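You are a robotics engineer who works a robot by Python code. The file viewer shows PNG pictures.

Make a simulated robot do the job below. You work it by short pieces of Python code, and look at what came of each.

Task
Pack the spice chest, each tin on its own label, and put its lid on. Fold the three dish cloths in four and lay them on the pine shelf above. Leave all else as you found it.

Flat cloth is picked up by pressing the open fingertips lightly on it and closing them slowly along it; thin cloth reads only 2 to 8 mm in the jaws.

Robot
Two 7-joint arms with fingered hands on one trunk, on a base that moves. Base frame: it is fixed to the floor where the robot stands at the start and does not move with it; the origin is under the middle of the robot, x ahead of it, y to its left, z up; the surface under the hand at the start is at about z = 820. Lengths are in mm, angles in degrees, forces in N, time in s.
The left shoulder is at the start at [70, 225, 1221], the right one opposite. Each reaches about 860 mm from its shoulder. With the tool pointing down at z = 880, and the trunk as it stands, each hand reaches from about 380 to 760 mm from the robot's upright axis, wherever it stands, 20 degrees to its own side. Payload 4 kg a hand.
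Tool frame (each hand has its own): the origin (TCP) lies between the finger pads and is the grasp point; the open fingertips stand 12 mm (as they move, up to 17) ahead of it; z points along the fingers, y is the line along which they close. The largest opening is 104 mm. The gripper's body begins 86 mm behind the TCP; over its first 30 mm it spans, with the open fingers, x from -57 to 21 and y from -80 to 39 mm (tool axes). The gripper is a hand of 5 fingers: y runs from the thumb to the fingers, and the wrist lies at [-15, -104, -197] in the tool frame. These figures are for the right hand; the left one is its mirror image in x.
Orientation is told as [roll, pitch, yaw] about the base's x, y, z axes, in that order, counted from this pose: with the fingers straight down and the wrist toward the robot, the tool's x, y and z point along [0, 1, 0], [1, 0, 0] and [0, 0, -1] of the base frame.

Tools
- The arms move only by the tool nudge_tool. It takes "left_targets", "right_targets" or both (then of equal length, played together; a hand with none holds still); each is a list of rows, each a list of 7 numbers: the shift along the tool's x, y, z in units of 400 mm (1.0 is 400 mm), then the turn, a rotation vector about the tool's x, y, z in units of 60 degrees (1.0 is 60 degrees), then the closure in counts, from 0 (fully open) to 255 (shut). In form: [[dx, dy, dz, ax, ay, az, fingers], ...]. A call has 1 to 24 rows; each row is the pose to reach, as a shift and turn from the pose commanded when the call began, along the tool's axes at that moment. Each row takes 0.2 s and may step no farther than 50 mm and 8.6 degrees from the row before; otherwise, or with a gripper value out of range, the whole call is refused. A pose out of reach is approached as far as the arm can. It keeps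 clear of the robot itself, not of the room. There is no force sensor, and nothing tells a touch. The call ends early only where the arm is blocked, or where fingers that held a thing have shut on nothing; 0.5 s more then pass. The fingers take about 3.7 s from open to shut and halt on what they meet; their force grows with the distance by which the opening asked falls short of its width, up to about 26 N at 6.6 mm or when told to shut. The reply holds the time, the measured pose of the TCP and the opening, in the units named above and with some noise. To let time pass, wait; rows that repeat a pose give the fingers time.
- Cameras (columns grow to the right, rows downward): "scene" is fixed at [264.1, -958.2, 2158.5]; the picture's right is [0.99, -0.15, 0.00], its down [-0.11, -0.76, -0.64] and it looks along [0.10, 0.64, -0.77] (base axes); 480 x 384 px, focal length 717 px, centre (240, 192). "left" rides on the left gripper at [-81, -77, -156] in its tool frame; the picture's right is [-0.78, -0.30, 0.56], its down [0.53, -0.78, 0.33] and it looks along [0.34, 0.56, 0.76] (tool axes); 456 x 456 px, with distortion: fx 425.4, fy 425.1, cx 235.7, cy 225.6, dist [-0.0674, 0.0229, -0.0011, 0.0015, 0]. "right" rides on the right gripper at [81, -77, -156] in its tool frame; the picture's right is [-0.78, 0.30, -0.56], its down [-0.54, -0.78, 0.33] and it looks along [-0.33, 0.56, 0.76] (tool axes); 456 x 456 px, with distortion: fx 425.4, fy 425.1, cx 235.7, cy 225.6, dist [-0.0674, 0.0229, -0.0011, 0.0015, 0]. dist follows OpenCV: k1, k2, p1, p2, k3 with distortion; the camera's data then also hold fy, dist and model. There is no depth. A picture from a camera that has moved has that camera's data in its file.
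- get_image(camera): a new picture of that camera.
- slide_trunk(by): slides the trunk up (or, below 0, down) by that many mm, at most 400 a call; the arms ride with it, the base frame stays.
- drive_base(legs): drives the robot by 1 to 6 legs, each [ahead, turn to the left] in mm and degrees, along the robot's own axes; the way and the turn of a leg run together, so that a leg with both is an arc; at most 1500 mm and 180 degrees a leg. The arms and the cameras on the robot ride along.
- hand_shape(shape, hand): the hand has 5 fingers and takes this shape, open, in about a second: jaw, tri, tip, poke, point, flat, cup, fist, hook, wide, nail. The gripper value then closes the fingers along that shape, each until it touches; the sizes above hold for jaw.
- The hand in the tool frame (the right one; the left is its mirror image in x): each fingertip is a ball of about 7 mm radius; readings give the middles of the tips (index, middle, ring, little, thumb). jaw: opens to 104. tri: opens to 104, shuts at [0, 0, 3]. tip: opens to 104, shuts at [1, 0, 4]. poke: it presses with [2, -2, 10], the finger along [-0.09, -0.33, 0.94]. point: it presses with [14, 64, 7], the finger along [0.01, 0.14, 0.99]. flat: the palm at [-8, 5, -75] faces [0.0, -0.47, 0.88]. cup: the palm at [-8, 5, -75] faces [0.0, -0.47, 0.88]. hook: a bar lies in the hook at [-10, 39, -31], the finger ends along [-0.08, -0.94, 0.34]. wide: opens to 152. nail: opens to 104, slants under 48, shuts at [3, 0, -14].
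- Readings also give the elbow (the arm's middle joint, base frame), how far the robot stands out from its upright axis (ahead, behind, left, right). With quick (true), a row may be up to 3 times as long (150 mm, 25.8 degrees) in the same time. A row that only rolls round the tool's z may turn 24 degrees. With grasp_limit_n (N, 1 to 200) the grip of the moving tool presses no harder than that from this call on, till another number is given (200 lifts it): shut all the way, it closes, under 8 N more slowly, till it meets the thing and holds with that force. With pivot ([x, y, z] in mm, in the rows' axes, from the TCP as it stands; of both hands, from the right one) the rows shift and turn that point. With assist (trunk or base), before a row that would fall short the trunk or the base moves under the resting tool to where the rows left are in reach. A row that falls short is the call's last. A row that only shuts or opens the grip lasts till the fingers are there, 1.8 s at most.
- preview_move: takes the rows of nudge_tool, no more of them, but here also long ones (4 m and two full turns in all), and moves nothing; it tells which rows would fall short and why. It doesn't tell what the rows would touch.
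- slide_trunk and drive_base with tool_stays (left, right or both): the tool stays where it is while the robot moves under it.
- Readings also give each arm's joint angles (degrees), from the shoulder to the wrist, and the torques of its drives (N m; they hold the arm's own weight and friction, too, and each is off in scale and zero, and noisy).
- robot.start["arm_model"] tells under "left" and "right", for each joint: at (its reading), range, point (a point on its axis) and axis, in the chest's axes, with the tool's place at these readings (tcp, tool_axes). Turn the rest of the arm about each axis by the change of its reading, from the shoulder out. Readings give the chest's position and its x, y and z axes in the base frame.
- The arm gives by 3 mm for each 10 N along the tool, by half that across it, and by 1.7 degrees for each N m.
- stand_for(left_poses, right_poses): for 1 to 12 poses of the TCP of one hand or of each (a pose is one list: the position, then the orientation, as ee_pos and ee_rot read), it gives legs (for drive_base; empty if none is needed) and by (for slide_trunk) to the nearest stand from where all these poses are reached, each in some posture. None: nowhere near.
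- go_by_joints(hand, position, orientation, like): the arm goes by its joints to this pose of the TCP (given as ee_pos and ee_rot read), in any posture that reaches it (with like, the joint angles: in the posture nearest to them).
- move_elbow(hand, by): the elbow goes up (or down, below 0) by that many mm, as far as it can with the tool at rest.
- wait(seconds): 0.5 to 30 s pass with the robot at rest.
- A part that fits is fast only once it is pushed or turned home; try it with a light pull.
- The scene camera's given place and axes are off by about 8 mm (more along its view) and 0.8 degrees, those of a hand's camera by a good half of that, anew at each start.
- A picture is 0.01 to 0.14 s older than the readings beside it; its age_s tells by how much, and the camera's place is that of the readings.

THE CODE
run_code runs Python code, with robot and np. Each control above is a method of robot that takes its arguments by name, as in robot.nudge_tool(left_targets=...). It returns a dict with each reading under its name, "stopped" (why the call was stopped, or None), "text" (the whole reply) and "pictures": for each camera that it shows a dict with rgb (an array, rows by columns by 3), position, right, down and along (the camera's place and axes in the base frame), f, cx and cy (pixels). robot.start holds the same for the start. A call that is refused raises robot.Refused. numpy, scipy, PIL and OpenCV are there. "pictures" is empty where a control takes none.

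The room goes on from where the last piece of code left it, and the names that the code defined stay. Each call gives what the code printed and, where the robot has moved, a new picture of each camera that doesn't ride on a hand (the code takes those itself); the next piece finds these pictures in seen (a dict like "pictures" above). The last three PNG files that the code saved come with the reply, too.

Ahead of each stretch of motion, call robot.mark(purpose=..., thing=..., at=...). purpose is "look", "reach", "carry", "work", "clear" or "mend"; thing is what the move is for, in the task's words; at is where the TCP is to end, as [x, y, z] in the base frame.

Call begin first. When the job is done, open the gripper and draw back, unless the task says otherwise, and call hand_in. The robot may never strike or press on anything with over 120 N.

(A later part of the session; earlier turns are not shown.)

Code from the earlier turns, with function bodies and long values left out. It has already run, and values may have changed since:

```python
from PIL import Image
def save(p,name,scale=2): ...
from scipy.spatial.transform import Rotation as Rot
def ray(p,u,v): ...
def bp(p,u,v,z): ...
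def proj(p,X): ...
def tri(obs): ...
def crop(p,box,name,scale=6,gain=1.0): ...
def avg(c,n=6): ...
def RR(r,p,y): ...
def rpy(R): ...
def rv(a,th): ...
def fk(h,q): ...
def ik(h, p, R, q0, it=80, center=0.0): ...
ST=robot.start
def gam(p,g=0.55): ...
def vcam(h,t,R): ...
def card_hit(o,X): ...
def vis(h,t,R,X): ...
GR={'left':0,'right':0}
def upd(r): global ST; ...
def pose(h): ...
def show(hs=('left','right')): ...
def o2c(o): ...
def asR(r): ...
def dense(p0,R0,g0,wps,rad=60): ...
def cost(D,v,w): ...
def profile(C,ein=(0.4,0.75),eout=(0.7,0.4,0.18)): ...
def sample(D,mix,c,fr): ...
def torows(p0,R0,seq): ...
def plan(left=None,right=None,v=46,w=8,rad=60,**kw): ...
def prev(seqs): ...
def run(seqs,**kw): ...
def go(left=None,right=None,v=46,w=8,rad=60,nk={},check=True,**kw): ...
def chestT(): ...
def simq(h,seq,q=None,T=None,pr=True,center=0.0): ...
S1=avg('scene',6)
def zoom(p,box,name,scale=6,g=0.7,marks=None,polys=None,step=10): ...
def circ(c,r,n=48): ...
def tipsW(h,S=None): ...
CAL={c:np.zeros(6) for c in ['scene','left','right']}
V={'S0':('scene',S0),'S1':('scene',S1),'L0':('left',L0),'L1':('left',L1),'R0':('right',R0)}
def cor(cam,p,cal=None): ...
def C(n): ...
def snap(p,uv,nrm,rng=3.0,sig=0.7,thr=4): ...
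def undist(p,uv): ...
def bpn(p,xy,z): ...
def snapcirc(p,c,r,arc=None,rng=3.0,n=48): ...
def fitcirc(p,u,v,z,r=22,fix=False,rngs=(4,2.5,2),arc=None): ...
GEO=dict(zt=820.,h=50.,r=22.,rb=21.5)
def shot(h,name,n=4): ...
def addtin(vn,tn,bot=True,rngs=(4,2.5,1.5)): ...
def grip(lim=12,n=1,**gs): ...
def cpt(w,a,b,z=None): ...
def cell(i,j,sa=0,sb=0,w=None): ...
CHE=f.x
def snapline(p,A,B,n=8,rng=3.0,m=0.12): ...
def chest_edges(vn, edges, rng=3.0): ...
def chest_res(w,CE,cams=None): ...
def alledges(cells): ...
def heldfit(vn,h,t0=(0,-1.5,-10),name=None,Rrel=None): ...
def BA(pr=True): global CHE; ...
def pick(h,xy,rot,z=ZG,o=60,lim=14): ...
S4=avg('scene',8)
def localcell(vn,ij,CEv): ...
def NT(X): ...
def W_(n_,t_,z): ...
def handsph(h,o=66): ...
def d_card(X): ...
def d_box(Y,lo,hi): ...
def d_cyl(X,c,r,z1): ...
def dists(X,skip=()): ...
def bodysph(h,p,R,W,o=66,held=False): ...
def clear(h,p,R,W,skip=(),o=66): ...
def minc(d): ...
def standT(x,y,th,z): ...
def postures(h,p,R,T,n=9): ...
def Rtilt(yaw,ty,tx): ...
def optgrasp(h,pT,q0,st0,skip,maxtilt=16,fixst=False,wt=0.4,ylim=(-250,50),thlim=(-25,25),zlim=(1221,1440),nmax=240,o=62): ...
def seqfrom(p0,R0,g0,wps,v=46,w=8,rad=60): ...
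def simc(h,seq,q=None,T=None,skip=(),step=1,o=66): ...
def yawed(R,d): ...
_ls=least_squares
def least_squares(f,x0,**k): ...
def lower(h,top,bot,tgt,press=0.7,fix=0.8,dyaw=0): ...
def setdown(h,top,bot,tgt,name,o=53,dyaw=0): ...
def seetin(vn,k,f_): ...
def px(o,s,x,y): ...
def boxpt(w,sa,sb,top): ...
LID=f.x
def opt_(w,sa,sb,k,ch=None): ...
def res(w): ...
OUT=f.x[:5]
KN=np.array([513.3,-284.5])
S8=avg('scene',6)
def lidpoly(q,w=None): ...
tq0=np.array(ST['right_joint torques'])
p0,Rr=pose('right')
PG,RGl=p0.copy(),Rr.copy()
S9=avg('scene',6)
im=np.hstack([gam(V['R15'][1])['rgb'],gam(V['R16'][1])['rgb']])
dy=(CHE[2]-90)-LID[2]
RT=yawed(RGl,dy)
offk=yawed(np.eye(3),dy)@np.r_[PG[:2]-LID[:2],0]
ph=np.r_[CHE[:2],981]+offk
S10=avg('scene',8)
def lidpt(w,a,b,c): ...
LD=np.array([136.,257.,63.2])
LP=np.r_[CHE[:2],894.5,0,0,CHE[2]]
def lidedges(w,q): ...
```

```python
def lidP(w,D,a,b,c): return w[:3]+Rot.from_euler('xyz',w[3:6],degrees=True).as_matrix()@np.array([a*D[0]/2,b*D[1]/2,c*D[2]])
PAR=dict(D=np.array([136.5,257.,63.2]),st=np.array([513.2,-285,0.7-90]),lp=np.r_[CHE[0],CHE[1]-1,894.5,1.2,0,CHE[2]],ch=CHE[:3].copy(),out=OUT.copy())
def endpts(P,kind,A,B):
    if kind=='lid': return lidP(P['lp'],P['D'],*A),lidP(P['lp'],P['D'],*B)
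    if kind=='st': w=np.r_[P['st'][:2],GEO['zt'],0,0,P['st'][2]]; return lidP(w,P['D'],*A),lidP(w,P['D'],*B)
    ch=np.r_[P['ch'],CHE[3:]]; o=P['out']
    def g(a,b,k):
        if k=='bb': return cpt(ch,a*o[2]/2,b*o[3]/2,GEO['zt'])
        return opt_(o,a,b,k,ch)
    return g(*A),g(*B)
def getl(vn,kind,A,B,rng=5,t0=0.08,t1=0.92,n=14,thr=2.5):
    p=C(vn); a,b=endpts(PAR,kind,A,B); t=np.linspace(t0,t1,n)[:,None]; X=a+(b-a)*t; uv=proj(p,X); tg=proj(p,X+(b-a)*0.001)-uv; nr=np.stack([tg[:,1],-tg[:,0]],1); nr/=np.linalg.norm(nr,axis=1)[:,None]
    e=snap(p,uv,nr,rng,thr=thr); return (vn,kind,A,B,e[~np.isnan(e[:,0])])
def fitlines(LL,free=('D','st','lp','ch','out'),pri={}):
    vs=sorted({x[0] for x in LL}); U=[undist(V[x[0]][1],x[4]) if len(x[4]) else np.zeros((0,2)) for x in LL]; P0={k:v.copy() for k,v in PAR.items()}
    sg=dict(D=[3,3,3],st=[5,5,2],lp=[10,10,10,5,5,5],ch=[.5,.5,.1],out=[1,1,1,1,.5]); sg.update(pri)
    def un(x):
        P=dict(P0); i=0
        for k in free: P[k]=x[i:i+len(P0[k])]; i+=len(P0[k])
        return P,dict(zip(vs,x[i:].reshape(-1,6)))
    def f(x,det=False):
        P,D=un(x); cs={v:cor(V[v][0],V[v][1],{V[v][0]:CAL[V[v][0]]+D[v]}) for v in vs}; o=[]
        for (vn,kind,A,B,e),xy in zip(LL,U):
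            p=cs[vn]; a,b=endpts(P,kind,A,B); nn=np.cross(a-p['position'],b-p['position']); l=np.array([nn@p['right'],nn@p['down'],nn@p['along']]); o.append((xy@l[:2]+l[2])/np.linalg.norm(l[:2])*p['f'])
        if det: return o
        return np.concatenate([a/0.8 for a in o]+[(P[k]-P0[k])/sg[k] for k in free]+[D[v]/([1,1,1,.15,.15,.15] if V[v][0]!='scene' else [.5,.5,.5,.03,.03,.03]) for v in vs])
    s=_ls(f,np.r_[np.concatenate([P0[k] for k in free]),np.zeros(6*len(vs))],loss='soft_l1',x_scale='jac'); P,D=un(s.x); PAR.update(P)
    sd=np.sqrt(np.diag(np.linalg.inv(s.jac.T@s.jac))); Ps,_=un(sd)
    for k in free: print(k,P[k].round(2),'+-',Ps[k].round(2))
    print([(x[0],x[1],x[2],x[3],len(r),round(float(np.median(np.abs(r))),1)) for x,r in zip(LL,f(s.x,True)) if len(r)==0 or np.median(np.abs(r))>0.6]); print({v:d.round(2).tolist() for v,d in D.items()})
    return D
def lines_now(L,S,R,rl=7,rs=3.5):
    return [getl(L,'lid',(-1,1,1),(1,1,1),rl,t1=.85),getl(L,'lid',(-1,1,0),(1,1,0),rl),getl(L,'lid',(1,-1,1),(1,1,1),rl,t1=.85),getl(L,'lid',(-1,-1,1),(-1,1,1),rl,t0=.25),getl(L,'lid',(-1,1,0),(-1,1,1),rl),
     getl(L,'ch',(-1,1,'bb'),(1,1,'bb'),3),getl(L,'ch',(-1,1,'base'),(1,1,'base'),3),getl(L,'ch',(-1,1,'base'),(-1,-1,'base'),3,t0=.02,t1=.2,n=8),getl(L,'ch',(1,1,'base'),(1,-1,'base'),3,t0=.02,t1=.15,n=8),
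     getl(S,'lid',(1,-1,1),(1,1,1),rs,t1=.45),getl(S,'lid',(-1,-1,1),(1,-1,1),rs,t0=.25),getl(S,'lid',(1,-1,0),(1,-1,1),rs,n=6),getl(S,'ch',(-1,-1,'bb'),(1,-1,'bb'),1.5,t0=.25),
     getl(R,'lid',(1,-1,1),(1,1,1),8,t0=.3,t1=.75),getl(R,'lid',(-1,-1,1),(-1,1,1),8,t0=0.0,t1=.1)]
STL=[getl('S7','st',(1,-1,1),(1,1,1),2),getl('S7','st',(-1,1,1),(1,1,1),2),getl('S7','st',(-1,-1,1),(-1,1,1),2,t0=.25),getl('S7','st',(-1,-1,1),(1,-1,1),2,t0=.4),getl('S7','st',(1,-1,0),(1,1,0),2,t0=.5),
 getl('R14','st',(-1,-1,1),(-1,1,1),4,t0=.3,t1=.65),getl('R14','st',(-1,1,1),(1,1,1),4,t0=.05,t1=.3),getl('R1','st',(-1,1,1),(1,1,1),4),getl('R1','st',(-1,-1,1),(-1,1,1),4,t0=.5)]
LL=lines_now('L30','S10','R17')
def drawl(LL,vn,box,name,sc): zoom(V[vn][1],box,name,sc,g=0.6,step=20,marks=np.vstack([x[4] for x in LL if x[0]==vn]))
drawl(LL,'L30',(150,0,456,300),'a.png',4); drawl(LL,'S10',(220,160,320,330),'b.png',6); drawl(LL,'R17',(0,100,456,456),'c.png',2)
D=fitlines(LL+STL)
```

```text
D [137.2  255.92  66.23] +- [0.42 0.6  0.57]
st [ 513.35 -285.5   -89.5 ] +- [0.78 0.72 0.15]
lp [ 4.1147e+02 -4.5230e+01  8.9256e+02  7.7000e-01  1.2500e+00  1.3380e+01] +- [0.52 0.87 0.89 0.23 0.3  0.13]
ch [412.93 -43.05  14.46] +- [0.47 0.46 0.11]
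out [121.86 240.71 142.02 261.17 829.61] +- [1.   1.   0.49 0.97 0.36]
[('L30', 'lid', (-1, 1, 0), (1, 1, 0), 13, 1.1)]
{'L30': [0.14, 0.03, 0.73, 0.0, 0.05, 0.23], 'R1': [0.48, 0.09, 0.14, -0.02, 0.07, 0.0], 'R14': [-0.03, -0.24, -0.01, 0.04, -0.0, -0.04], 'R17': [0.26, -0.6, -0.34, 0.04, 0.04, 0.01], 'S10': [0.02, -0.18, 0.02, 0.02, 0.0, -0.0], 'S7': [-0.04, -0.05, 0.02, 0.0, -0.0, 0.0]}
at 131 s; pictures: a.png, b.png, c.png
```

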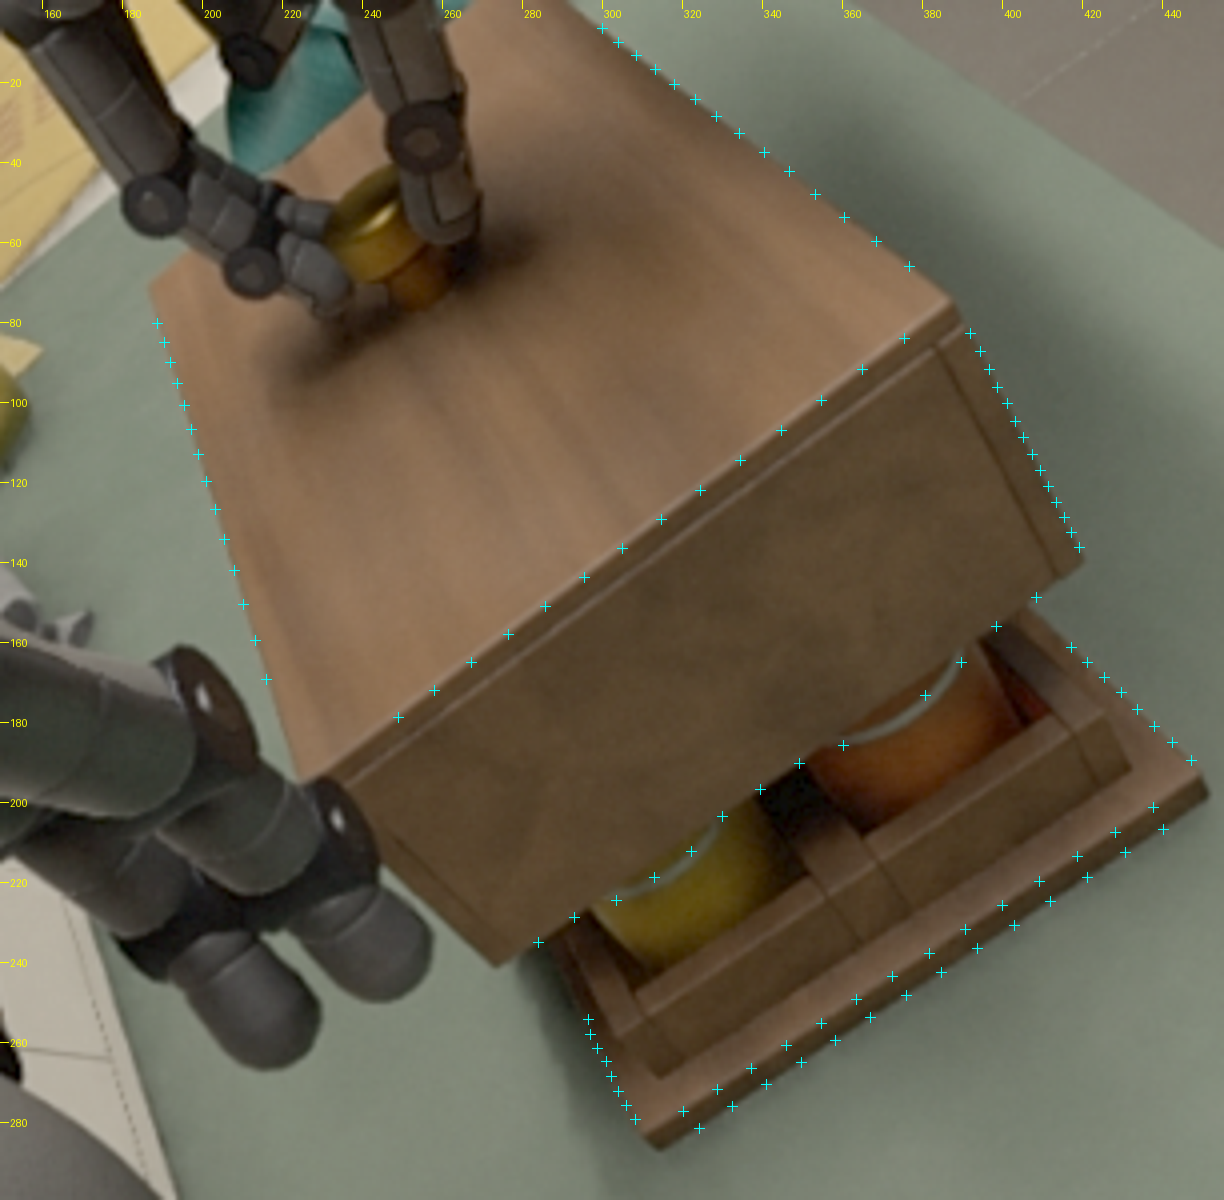

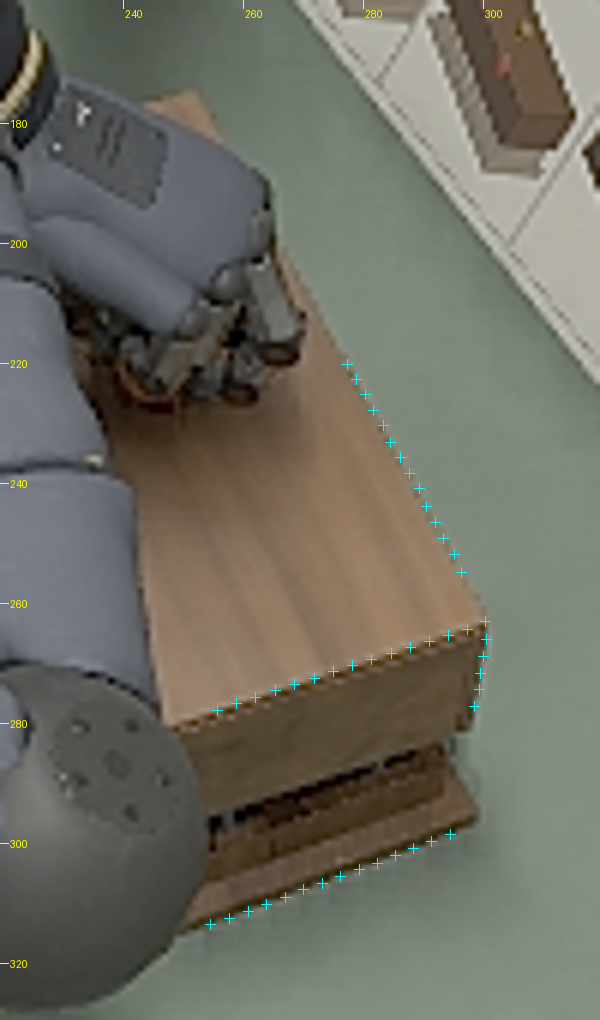

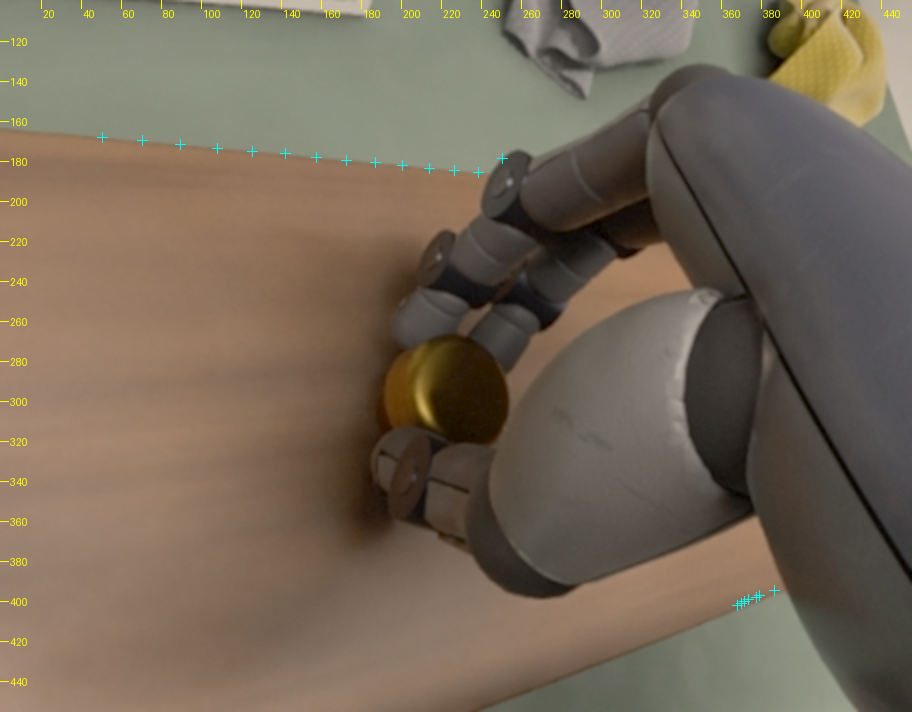

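```python
man=lambda o,s,pts:np.array([px(o,s,*p) for p in pts])
LL[1]=('L30','lid',(-1,1,0),(1,1,0),man((150,0),4,[(497,967),(1085,561),(1030,600),(585,908),(808,755),(540,938),(1060,578),(770,781)]))
LL.append(getl('L30','lid',(-1,-1,1),(1,-1,1),3,t0=.88,t1=.98,n=4)); LL.append(getl('L30','lid',(1,1,0),(1,1,1),3,t0=.05,t1=.5,n=8))
STL.append(getl('L28','st',(-1,1,1),(-1,-1,1),6,t0=.05,t1=.3,n=6)) if False else None
D=fitlines(LL+STL)
def lidmove(zb,steps):
    w=PAR['lp']; ch=PAR['ch']; tp,Rt=pose('right'); Rl=Rot.from_euler('xyz',w[3:6],degrees=True).as_matrix(); M=Rot.from_euler('z',ch[2],degrees=True).as_matrix()@Rl.T
    off=M@(tp-w[:3]); return [(np.r_[ch[:2],z]+off,M@Rt,GR['right']) for z in steps+[zb]]
sq=lidmove(857,[890,884,872,862]); print(sq[-1][0],rpy(sq[-1][1]),prev({'right':sq}))
run({'right':sq}); show(['right']); print(ST['right_fingertips'])
PAR['lp']=np.r_[PAR['ch'][:2],857,0,0,PAR['ch'][2]]
shot('right','R18'); shot('left','L31'); S11=avg('scene',8); V['S11']=('scene',S11)
LL2=lines_now('L31','S11','R18',rl=4,rs=2)
drawl(LL2,'L31',(170,20,456,300),'a.png',4); drawl(LL2,'S11',(220,160,320,330),'b.png',6)
D=fitlines(LL2+STL,pri=dict(D=[.5,.5,.5]))
```

```text
D [137.28 256.11  65.21] +- [0.37 0.57 0.41]
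st [ 513.69 -285.29  -89.54] +- [0.77 0.7  0.15]
lp [ 4.1144e+02 -4.6160e+01  8.9365e+02  5.1000e-01  1.2700e+00  1.3400e+01] +- [0.51 0.72 0.82 0.16 0.27 0.13]
ch [412.79 -43.09  14.5 ] +- [0.46 0.45 0.1 ]
out [121.86 240.71 142.13 261.74 829.48] +- [1.   1.   0.47 0.99 0.33]
[]
{'L30': [0.09, 0.09, 0.49, -0.0, 0.09, 0.23], 'R1': [0.31, 0.01, 0.09, -0.02, 0.06, 0.02], 'R14': [-0.27, -0.14, 0.04, 0.03, -0.03, -0.03], 'R17': [0.4, -0.36, -0.57, 0.05, 0.06, -0.02], 'S10': [0.05, -0.12, 0.01, 0.01, 0.0, -0.0], 'S7': [0.01, -0.01, 0.02, 0.0, 0.0, -0.0]}
[413.01547026 -39.71272436 944.66770478] [  0.0826375   -1.543982   -19.30116333] every row is in reach
right [413.1, -39.4, 944.0] [0.0, -1.3, -19.6] open 18.2 q [55, 22, -89, 120, 19, -111, 108] elb [324.0, -327.0, 1119.0]
base [-2.0, 1.3, 0.1] chest [-1.5, 2.4, 1299.9] t 132.9
[[8.8, 14.1, 2.4], [-10.1, 16.9, 3.3], [-25.0, -4.6, -66.3], [-37.0, -5.8, -69.5], [-0.1, -16.8, 3.2]]
D [137.53 256.14  65.4 ] +- [0.33 0.38 0.37]
st [ 513.64 -285.35  -89.53] +- [0.77 0.7  0.15]
lp [ 4.1180e+02 -4.4090e+01  8.5646e+02 -7.2000e-01  6.5000e-01  1.3690e+01] +- [0.54 0.79 0.73 0.23 0.3  0.13]
ch [412.66 -43.18  14.52] +- [0.45 0.45 0.1 ]
out [121.86 240.71 142.34 261.64 829.4 ] +- [1.   1.   0.54 0.84 0.32]
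[('L31', 'ch', (1, 1, 'base'), (1, -1, 'base'), 7, 0.6)]
{'L31': [0.21, 0.04, 0.39, 0.02, 0.08, 0.19], 'R1': [0.29, -0.03, 0.09, -0.01, 0.05, 0.02], 'R14': [-0.22, -0.23, 0.03, 0.04, -0.03, -0.03], 'R18': [-0.2, -0.63, 0.3, 0.09, -0.02, -0.03], 'S11': [-0.04, -0.13, 0.02, 0.01, -0.0, -0.0], 'S7': [0.0, -0.0, -0.01, 0.0, 0.0, -0.0]}
at 133 s; pictures: scene, a.png, b.png
```

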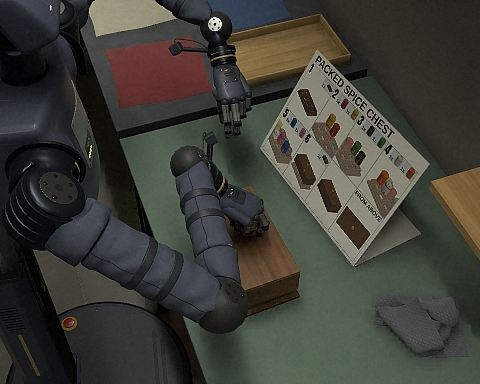

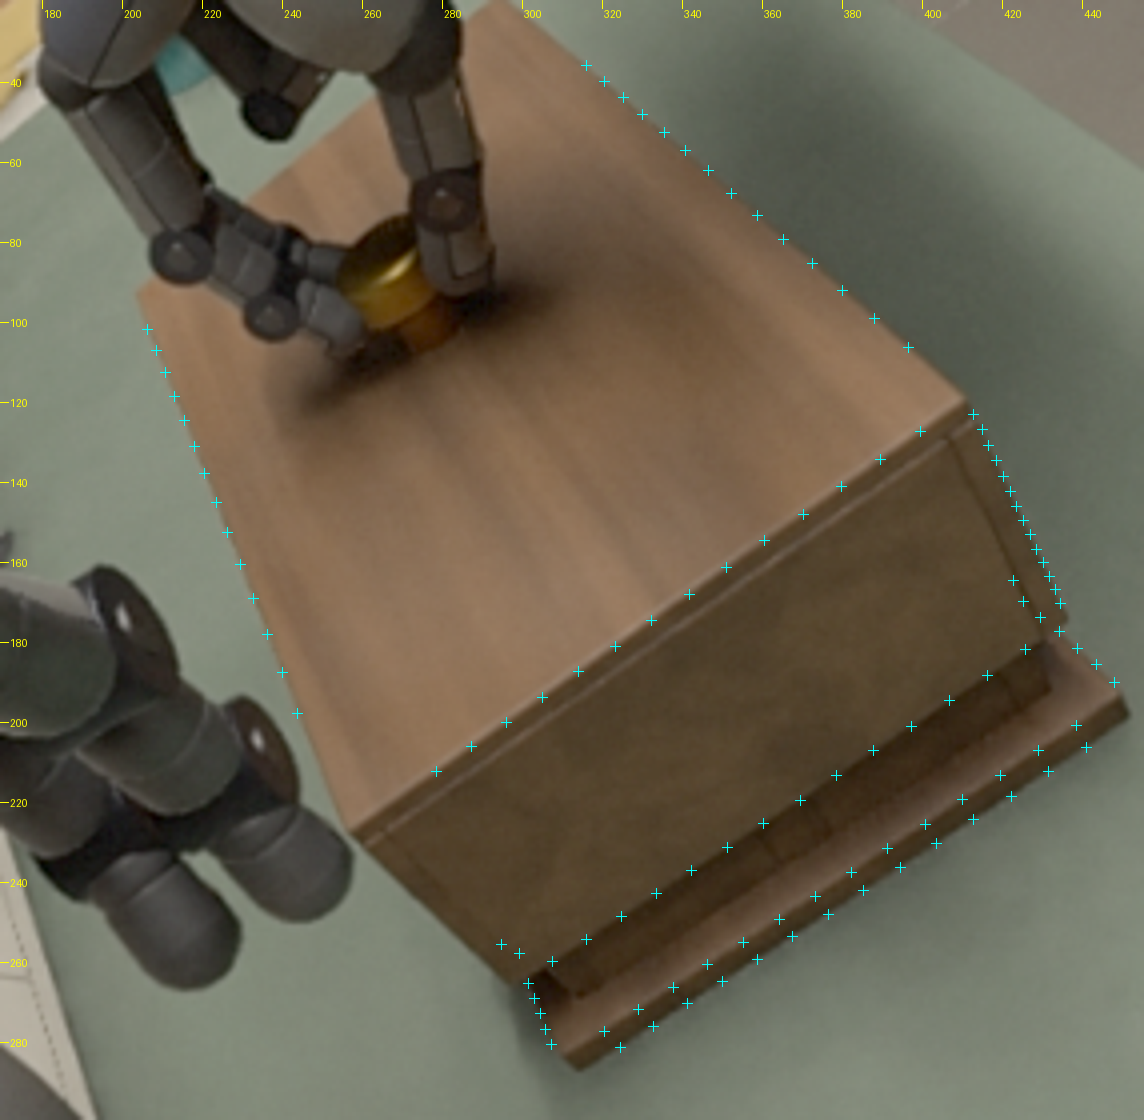

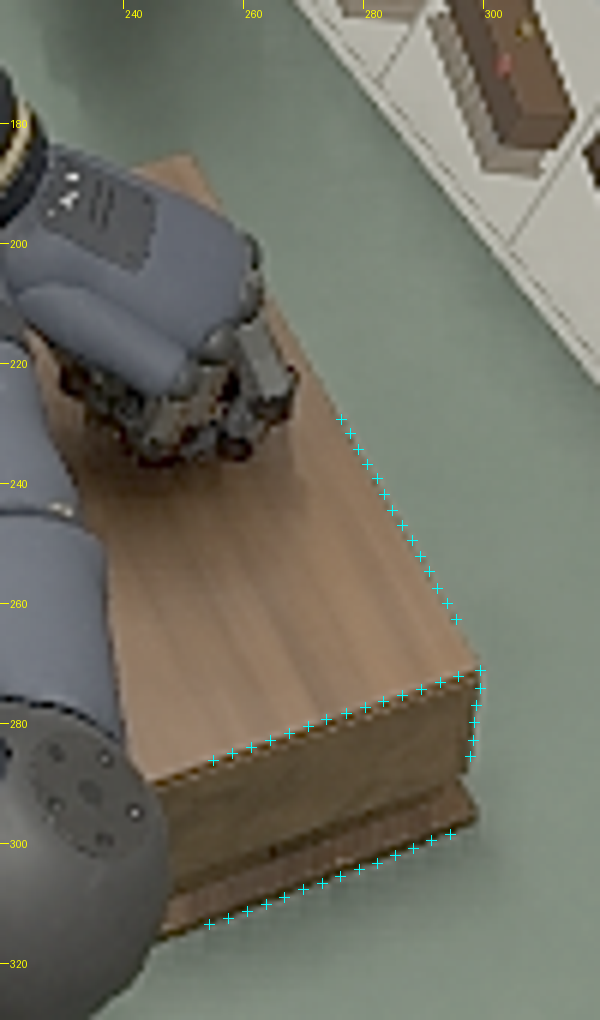

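```python
w=PAR['lp']; tgt=np.r_[PAR['ch'][:2],w[2],0,0,PAR['ch'][2]]; PAR['lp']=tgt+(w-tgt)*[.85,.85,1,.7,.7,.85]
sq=lidmove(845,[856,855,853,850,847]); print(sq[-1][0],rpy(sq[-1][1]))
run({'right':sq}); show(['right']); print(ST['right_fingertips'],ST['right_joint torques'])
PAR['lp']=np.r_[PAR['ch'][:2],845,0,0,PAR['ch'][2]]
shot('right','R19'); shot('left','L32'); S12=avg('scene',8); V['S12']=('scene',S12)
def lines2(L,S,R,rl=5,rs=2.5):
    a=lines_now(L,S,R,rl,rs); a[7]=getl(L,'ch',(-1,1,'base'),(-1,-1,'base'),3,t0=.005,t1=.05,n=5); a[8]=getl(L,'ch',(1,1,'base'),(1,-1,'base'),3,t0=.005,t1=.05,n=5); return a
LL3=lines2('L32','S12','R19')
drawl(LL3,'L32',(170,20,456,300),'a.png',4)
D=fitlines(LL3+STL,pri=dict(D=[.3,.3,.3]))
```

```text
[413.29810311 -39.5378042  932.58787885] [  0.67421046  -1.40194707 -18.90448228]
right [413.6, -39.0, 933.4] [0.8, -1.5, -19.0] open 18.2 q [54, 22, -91, 120, 18, -108, 108] elb [322.0, -330.0, 1118.0]
base [-2.0, 1.3, 0.1] chest [-1.5, 2.3, 1300.2] t 134.5
[[8.8, 14.1, 2.4], [-10.4, 17.7, 3.8], [-25.0, -4.6, -66.3], [-37.0, -5.8, -69.5], [-0.1, -16.8, 3.2]] [14.5, -0.13, 6.67, 2.24, -1.07, -0.28, 0.14]
D [137.57 256.14  65.48] +- [0.24 0.27 0.26]
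st [ 513.61 -285.37  -89.52] +- [0.76 0.7  0.15]
lp [ 4.1272e+02 -4.2590e+01  8.4580e+02  5.0000e-02  1.0000e-01  1.5170e+01] +- [0.53 0.73 0.66 0.21 0.31 0.14]
ch [412.63 -43.23  14.55] +- [0.43 0.45 0.1 ]
out [121.86 240.71 142.37 261.63 829.25] +- [1.   1.   0.51 0.82 0.33]
[]
{'L32': [0.21, -0.02, 0.41, 0.03, 0.1, 0.19], 'R1': [0.3, -0.03, 0.09, -0.01, 0.05, 0.02], 'R14': [-0.21, -0.25, 0.02, 0.04, -0.03, -0.03], 'R19': [-0.0, -0.35, 0.01, 0.09, -0.01, -0.06], 'S12': [-0.05, -0.1, 0.01, 0.01, -0.0, 0.0], 'S7': [-0.0, -0.0, -0.02, 0.0, 0.0, -0.0]}
at 135 s; pictures: scene, a.png
```

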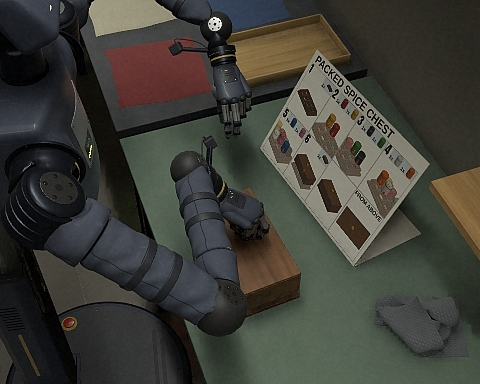

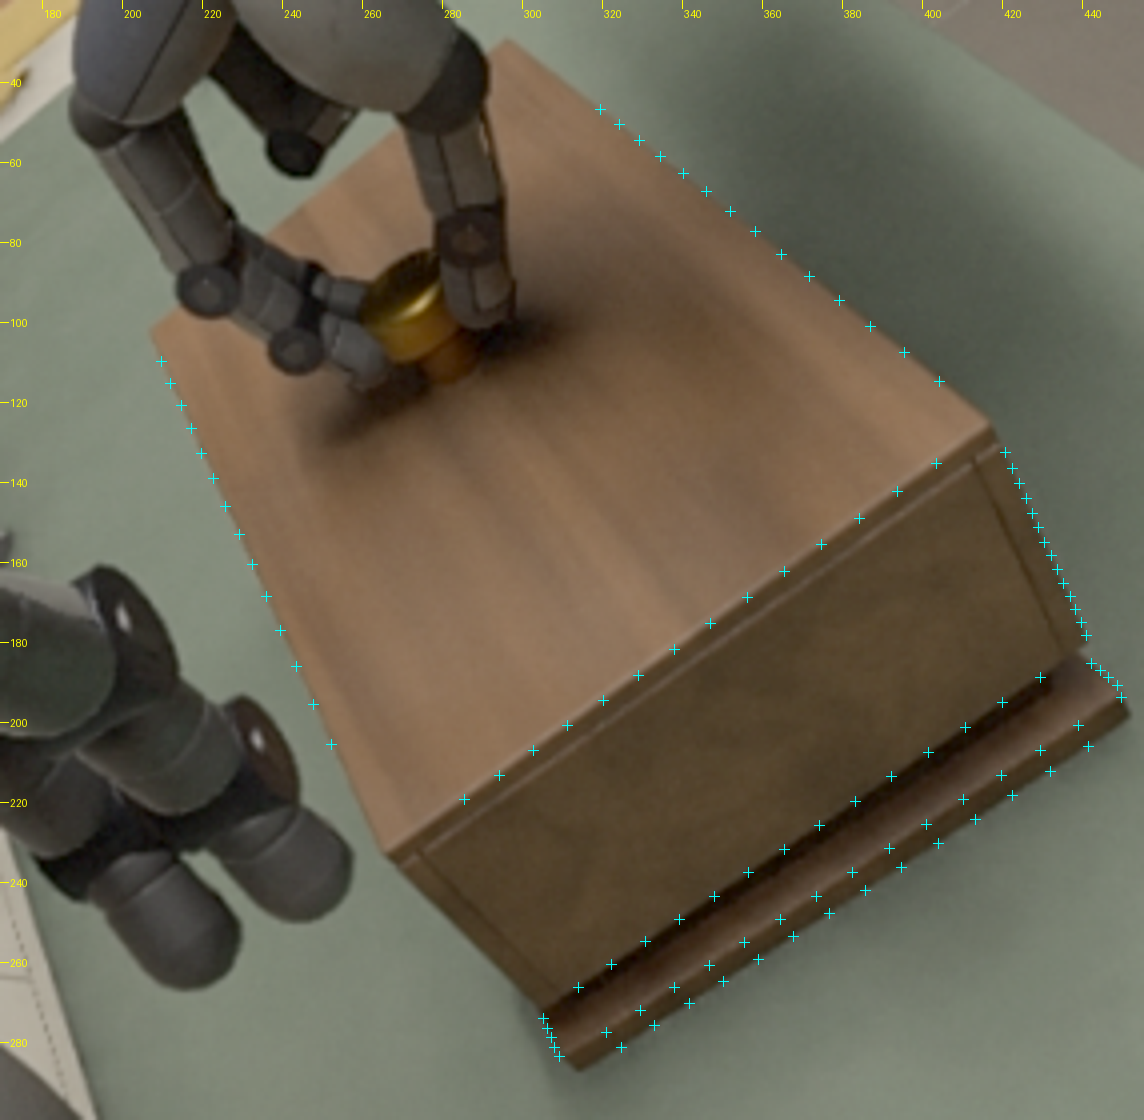

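```python
p0,Rr=pose('right'); R_=yawed(Rr,-0.3)
run({'right':[(p0+[0,-0.3,-d],R_,255) for d in (4,9,13,16,18,19)]}); show(['right']); print(ST['right_joint torques'])
PAR['lp']=np.r_[PAR['ch'][:2],830,0,0,PAR['ch'][2]]
shot('right','R20'); shot('left','L33'); S13=avg('scene',8); V['S13']=('scene',S13)
LL4=lines2('L33','S13','R20',rl=3,rs=2); LL4=[x for i,x in enumerate(LL4) if i not in (1,6,7,8)]
zoom(V['L33'][1],(170,20,456,300),'a.png',4,g=0.6,step=20); zoom(S13,(220,160,320,330),'b.png',6,g=0.6)
D=fitlines(LL4+STL,free=('lp','ch'))
```

```text
right [413.4, -39.3, 917.8] [0.9, -1.6, -18.9] open 18.5 q [53, 22, -92, 118, 16, -106, 108] elb [317.0, -331.0, 1112.0]
base [-2.0, 1.3, 0.1] chest [-2.4, 2.4, 1300.3] t 136.0
[10.53, 1.06, 4.76, 0.53, -0.15, -0.16, -0.02]
lp [ 4.1217e+02 -4.2530e+01  8.3089e+02  2.3000e-01  4.0000e-02  1.4990e+01] +- [0.81 0.93 0.47 0.28 0.38 0.14]
ch [412.65 -43.31  14.56] +- [0.5  0.45 0.1 ]
[]
{'L33': [0.2, 0.06, 0.24, 0.02, 0.12, 0.13], 'R1': [0.3, -0.03, 0.09, -0.01, 0.05, 0.02], 'R14': [-0.21, -0.25, 0.02, 0.04, -0.03, -0.03], 'R20': [-0.03, -0.3, 0.05, 0.09, -0.02, -0.07], 'S13': [-0.09, -0.09, 0.02, 0.01, -0.01, 0.0], 'S7': [-0.0, -0.0, -0.02, 0.0, 0.0, -0.0]}
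at 136 s; pictures: scene, a.png, b.png
```

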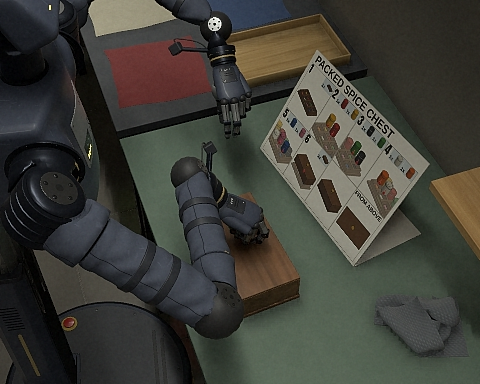

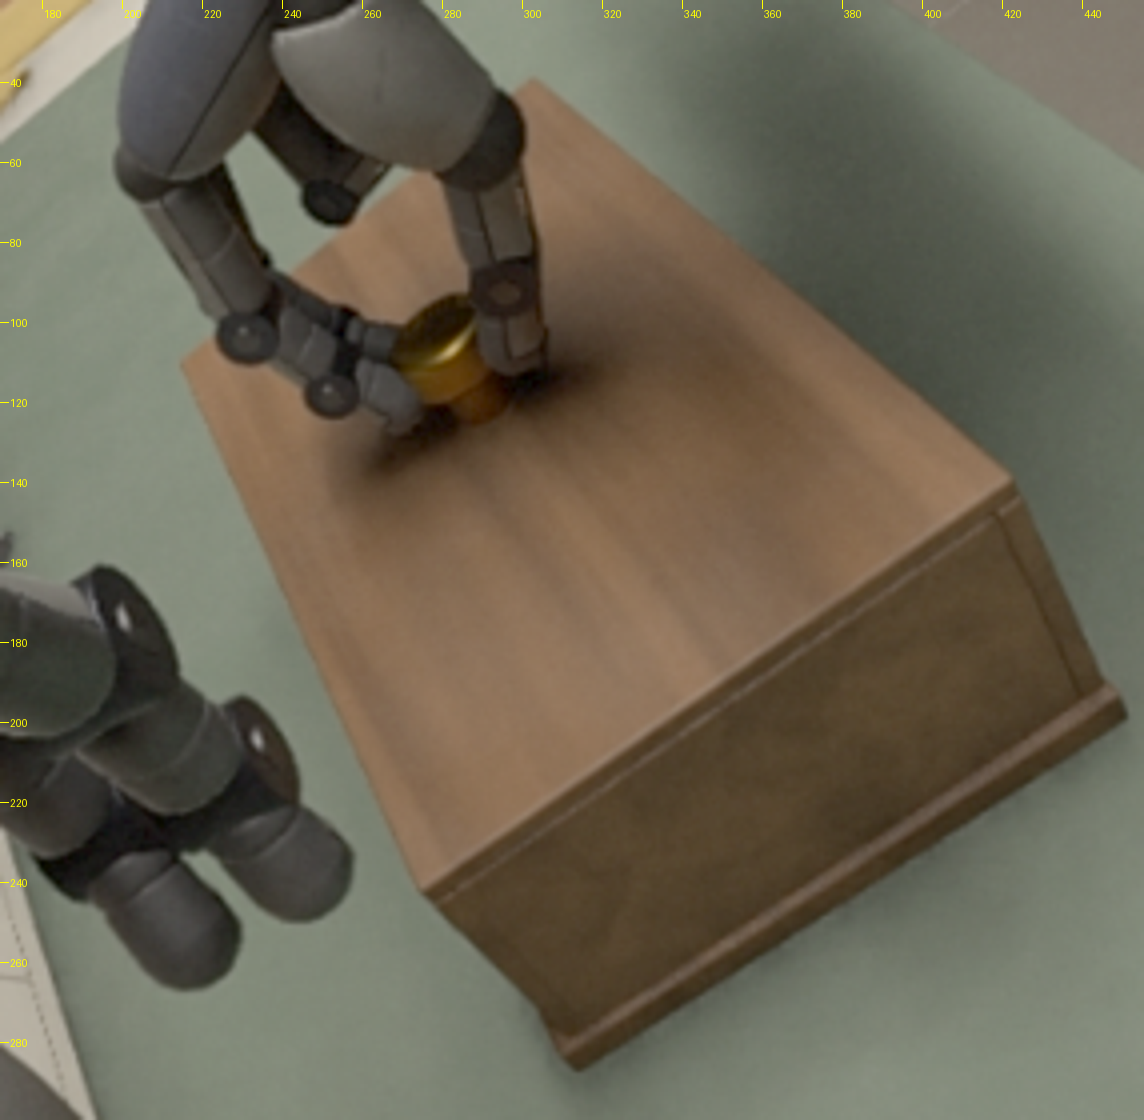

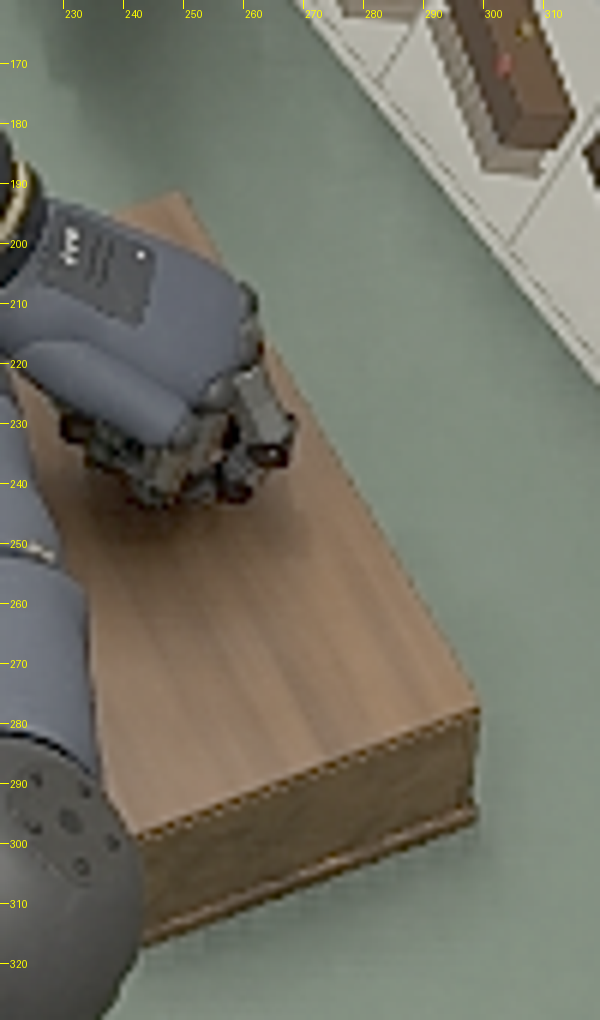

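```python
robot.mark(purpose='clear',thing='lid of the spice chest',at=[430,-150,1020])
grip(24,right=o2c(48)); print(ST['right_opening'])
zoom(S13,(60,0,380,150),'a.png',5,g=0.7,step=20)
zoom(V['L13'][1],(140,330,456,456),'b.png',4,g=0.6,step=20)
zoom(V['L10'][1],(0,90,100,190),'c.png',6,g=0.5,step=20)
```

```text
48.2
at 138 s; pictures: scene, a.png, b.png, c.png
```

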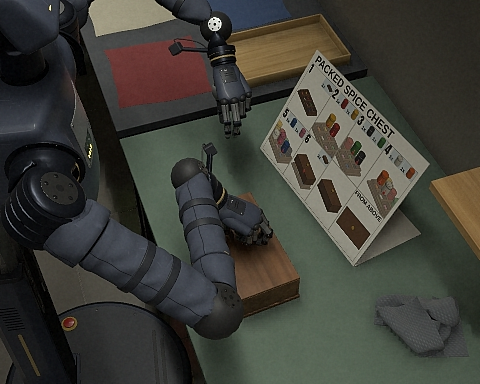

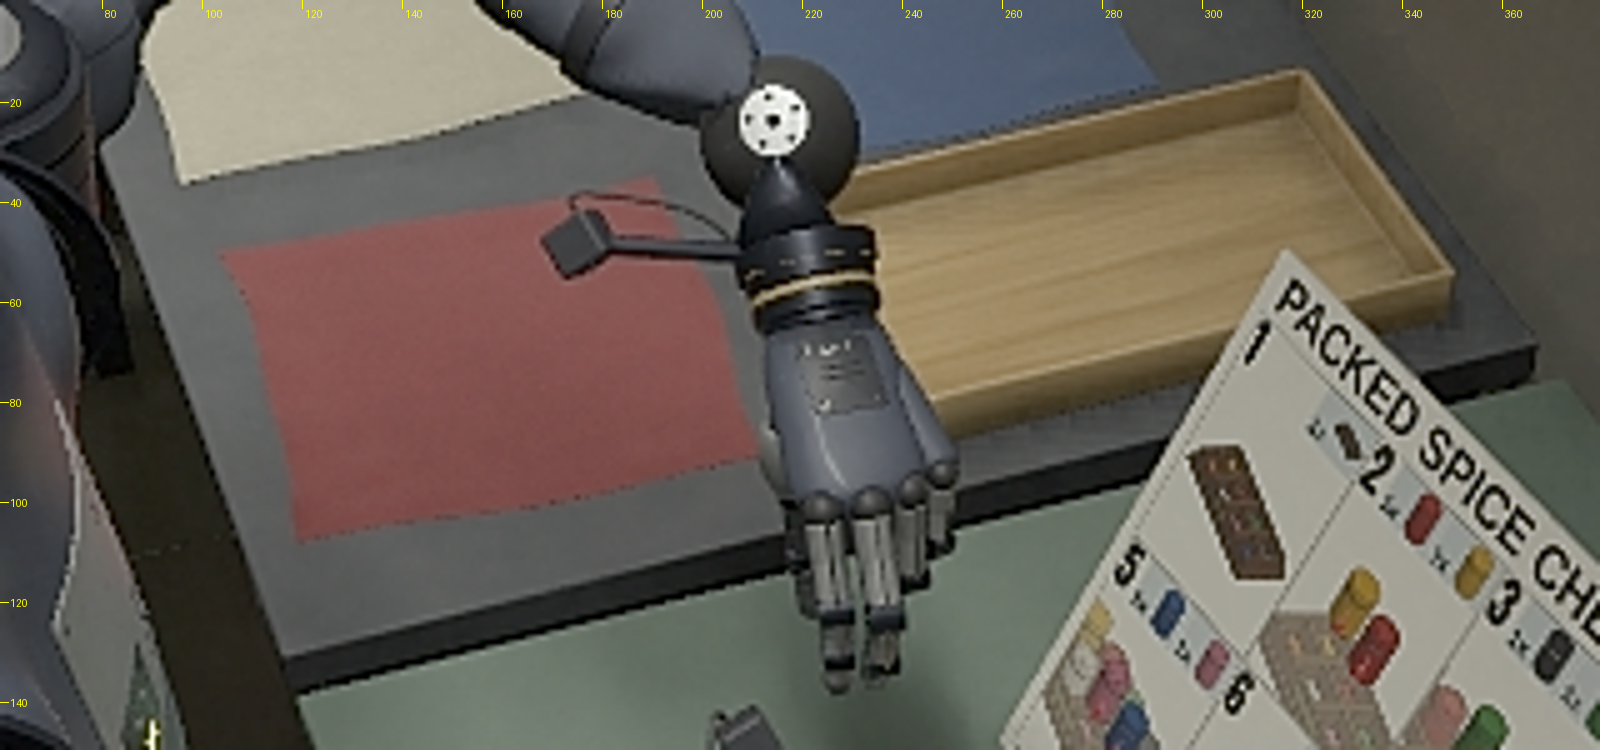

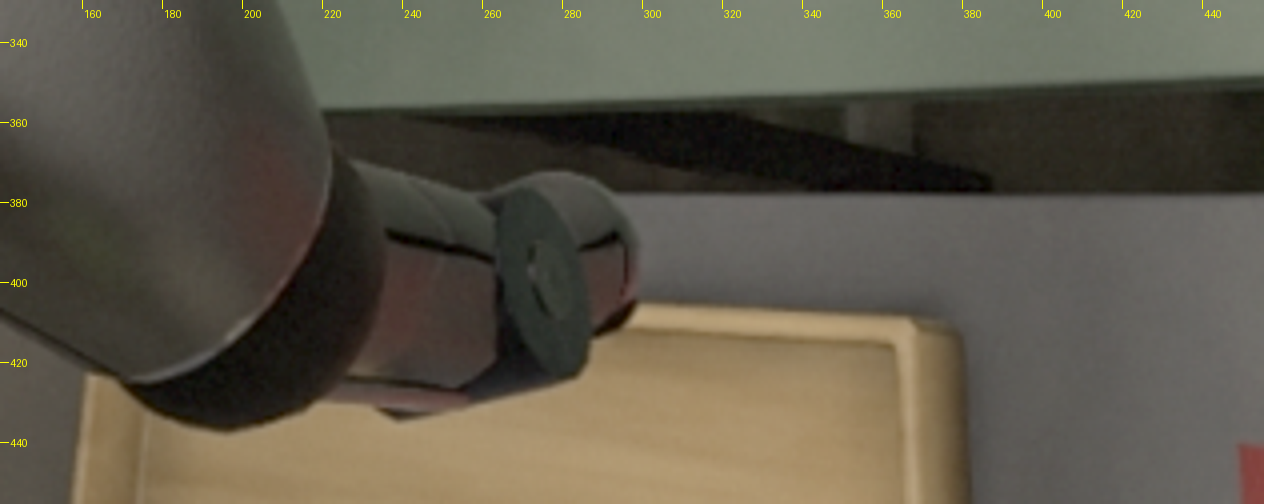

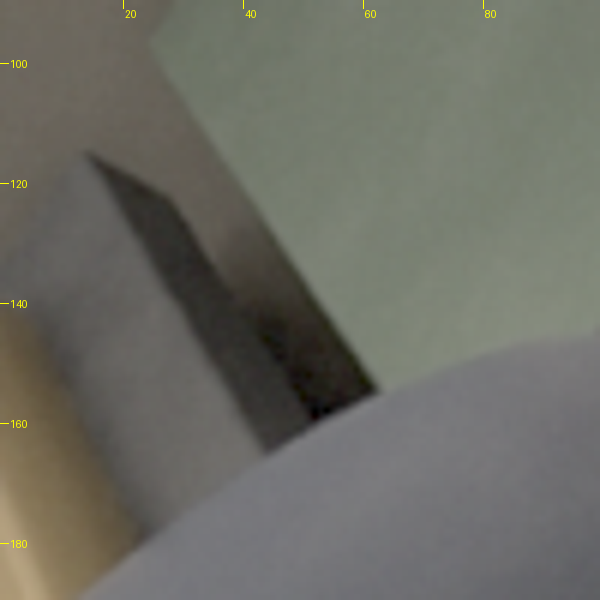

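```python
sc=C('S4')
zoom(S4,(60,0,300,135),'a.png',6,g=0.7,step=20); zoom(S1,(60,0,330,135),'b.png',6,g=0.7,step=20)
print('grey corner',tri([(sc,*px((60,0),5,1537,343)),(C('L10'),*px((0,90),6,85,150))]))
print('red corner',tri([(sc,212,90.7),(C('L13'),*px((140,330),4,1240,444))]))
print('tray top near',tri([(sc,239.8,80.3),(C('L13'),*px((140,330),4,912,319))]),'bottom',tri([(sc,239.3,89.3),(C('L13'),*px((140,330),4,962,335))]))
for z in [780,790,800]:
    print(z,[NT(bp(sc,u,v,z)).round()[0,:2].tolist() for u,v in [(116.3,131),(79.5,30),(367,68),(320,2)]])
```

```text
grey corner (array([863.64170903, 569.45485306, 818.22573811]), [0.6673829673360319, 0.6673829673358889])
red corner (array([412.17319303, 538.84566375, 822.01171847]), [0.5812712304251964, 0.5812712304250434])
tray top near (array([487.63791532, 527.676052  , 858.57652203]), [0.5477057613463996, 0.5477057613465257]) bottom (array([487.32576034, 530.78174438, 823.85797709]), [0.23876602281996942, 0.23876602281997472])
780 [[223.0, 429.0], [217.0, 904.0], [981.0, 438.0], [983.0, 787.0]]
790 [[222.0, 419.0], [216.0, 890.0], [975.0, 427.0], [977.0, 774.0]]
800 [[221.0, 409.0], [215.0, 877.0], [968.0, 417.0], [970.0, 761.0]]
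at 138 s; pictures: a.png, b.png
```

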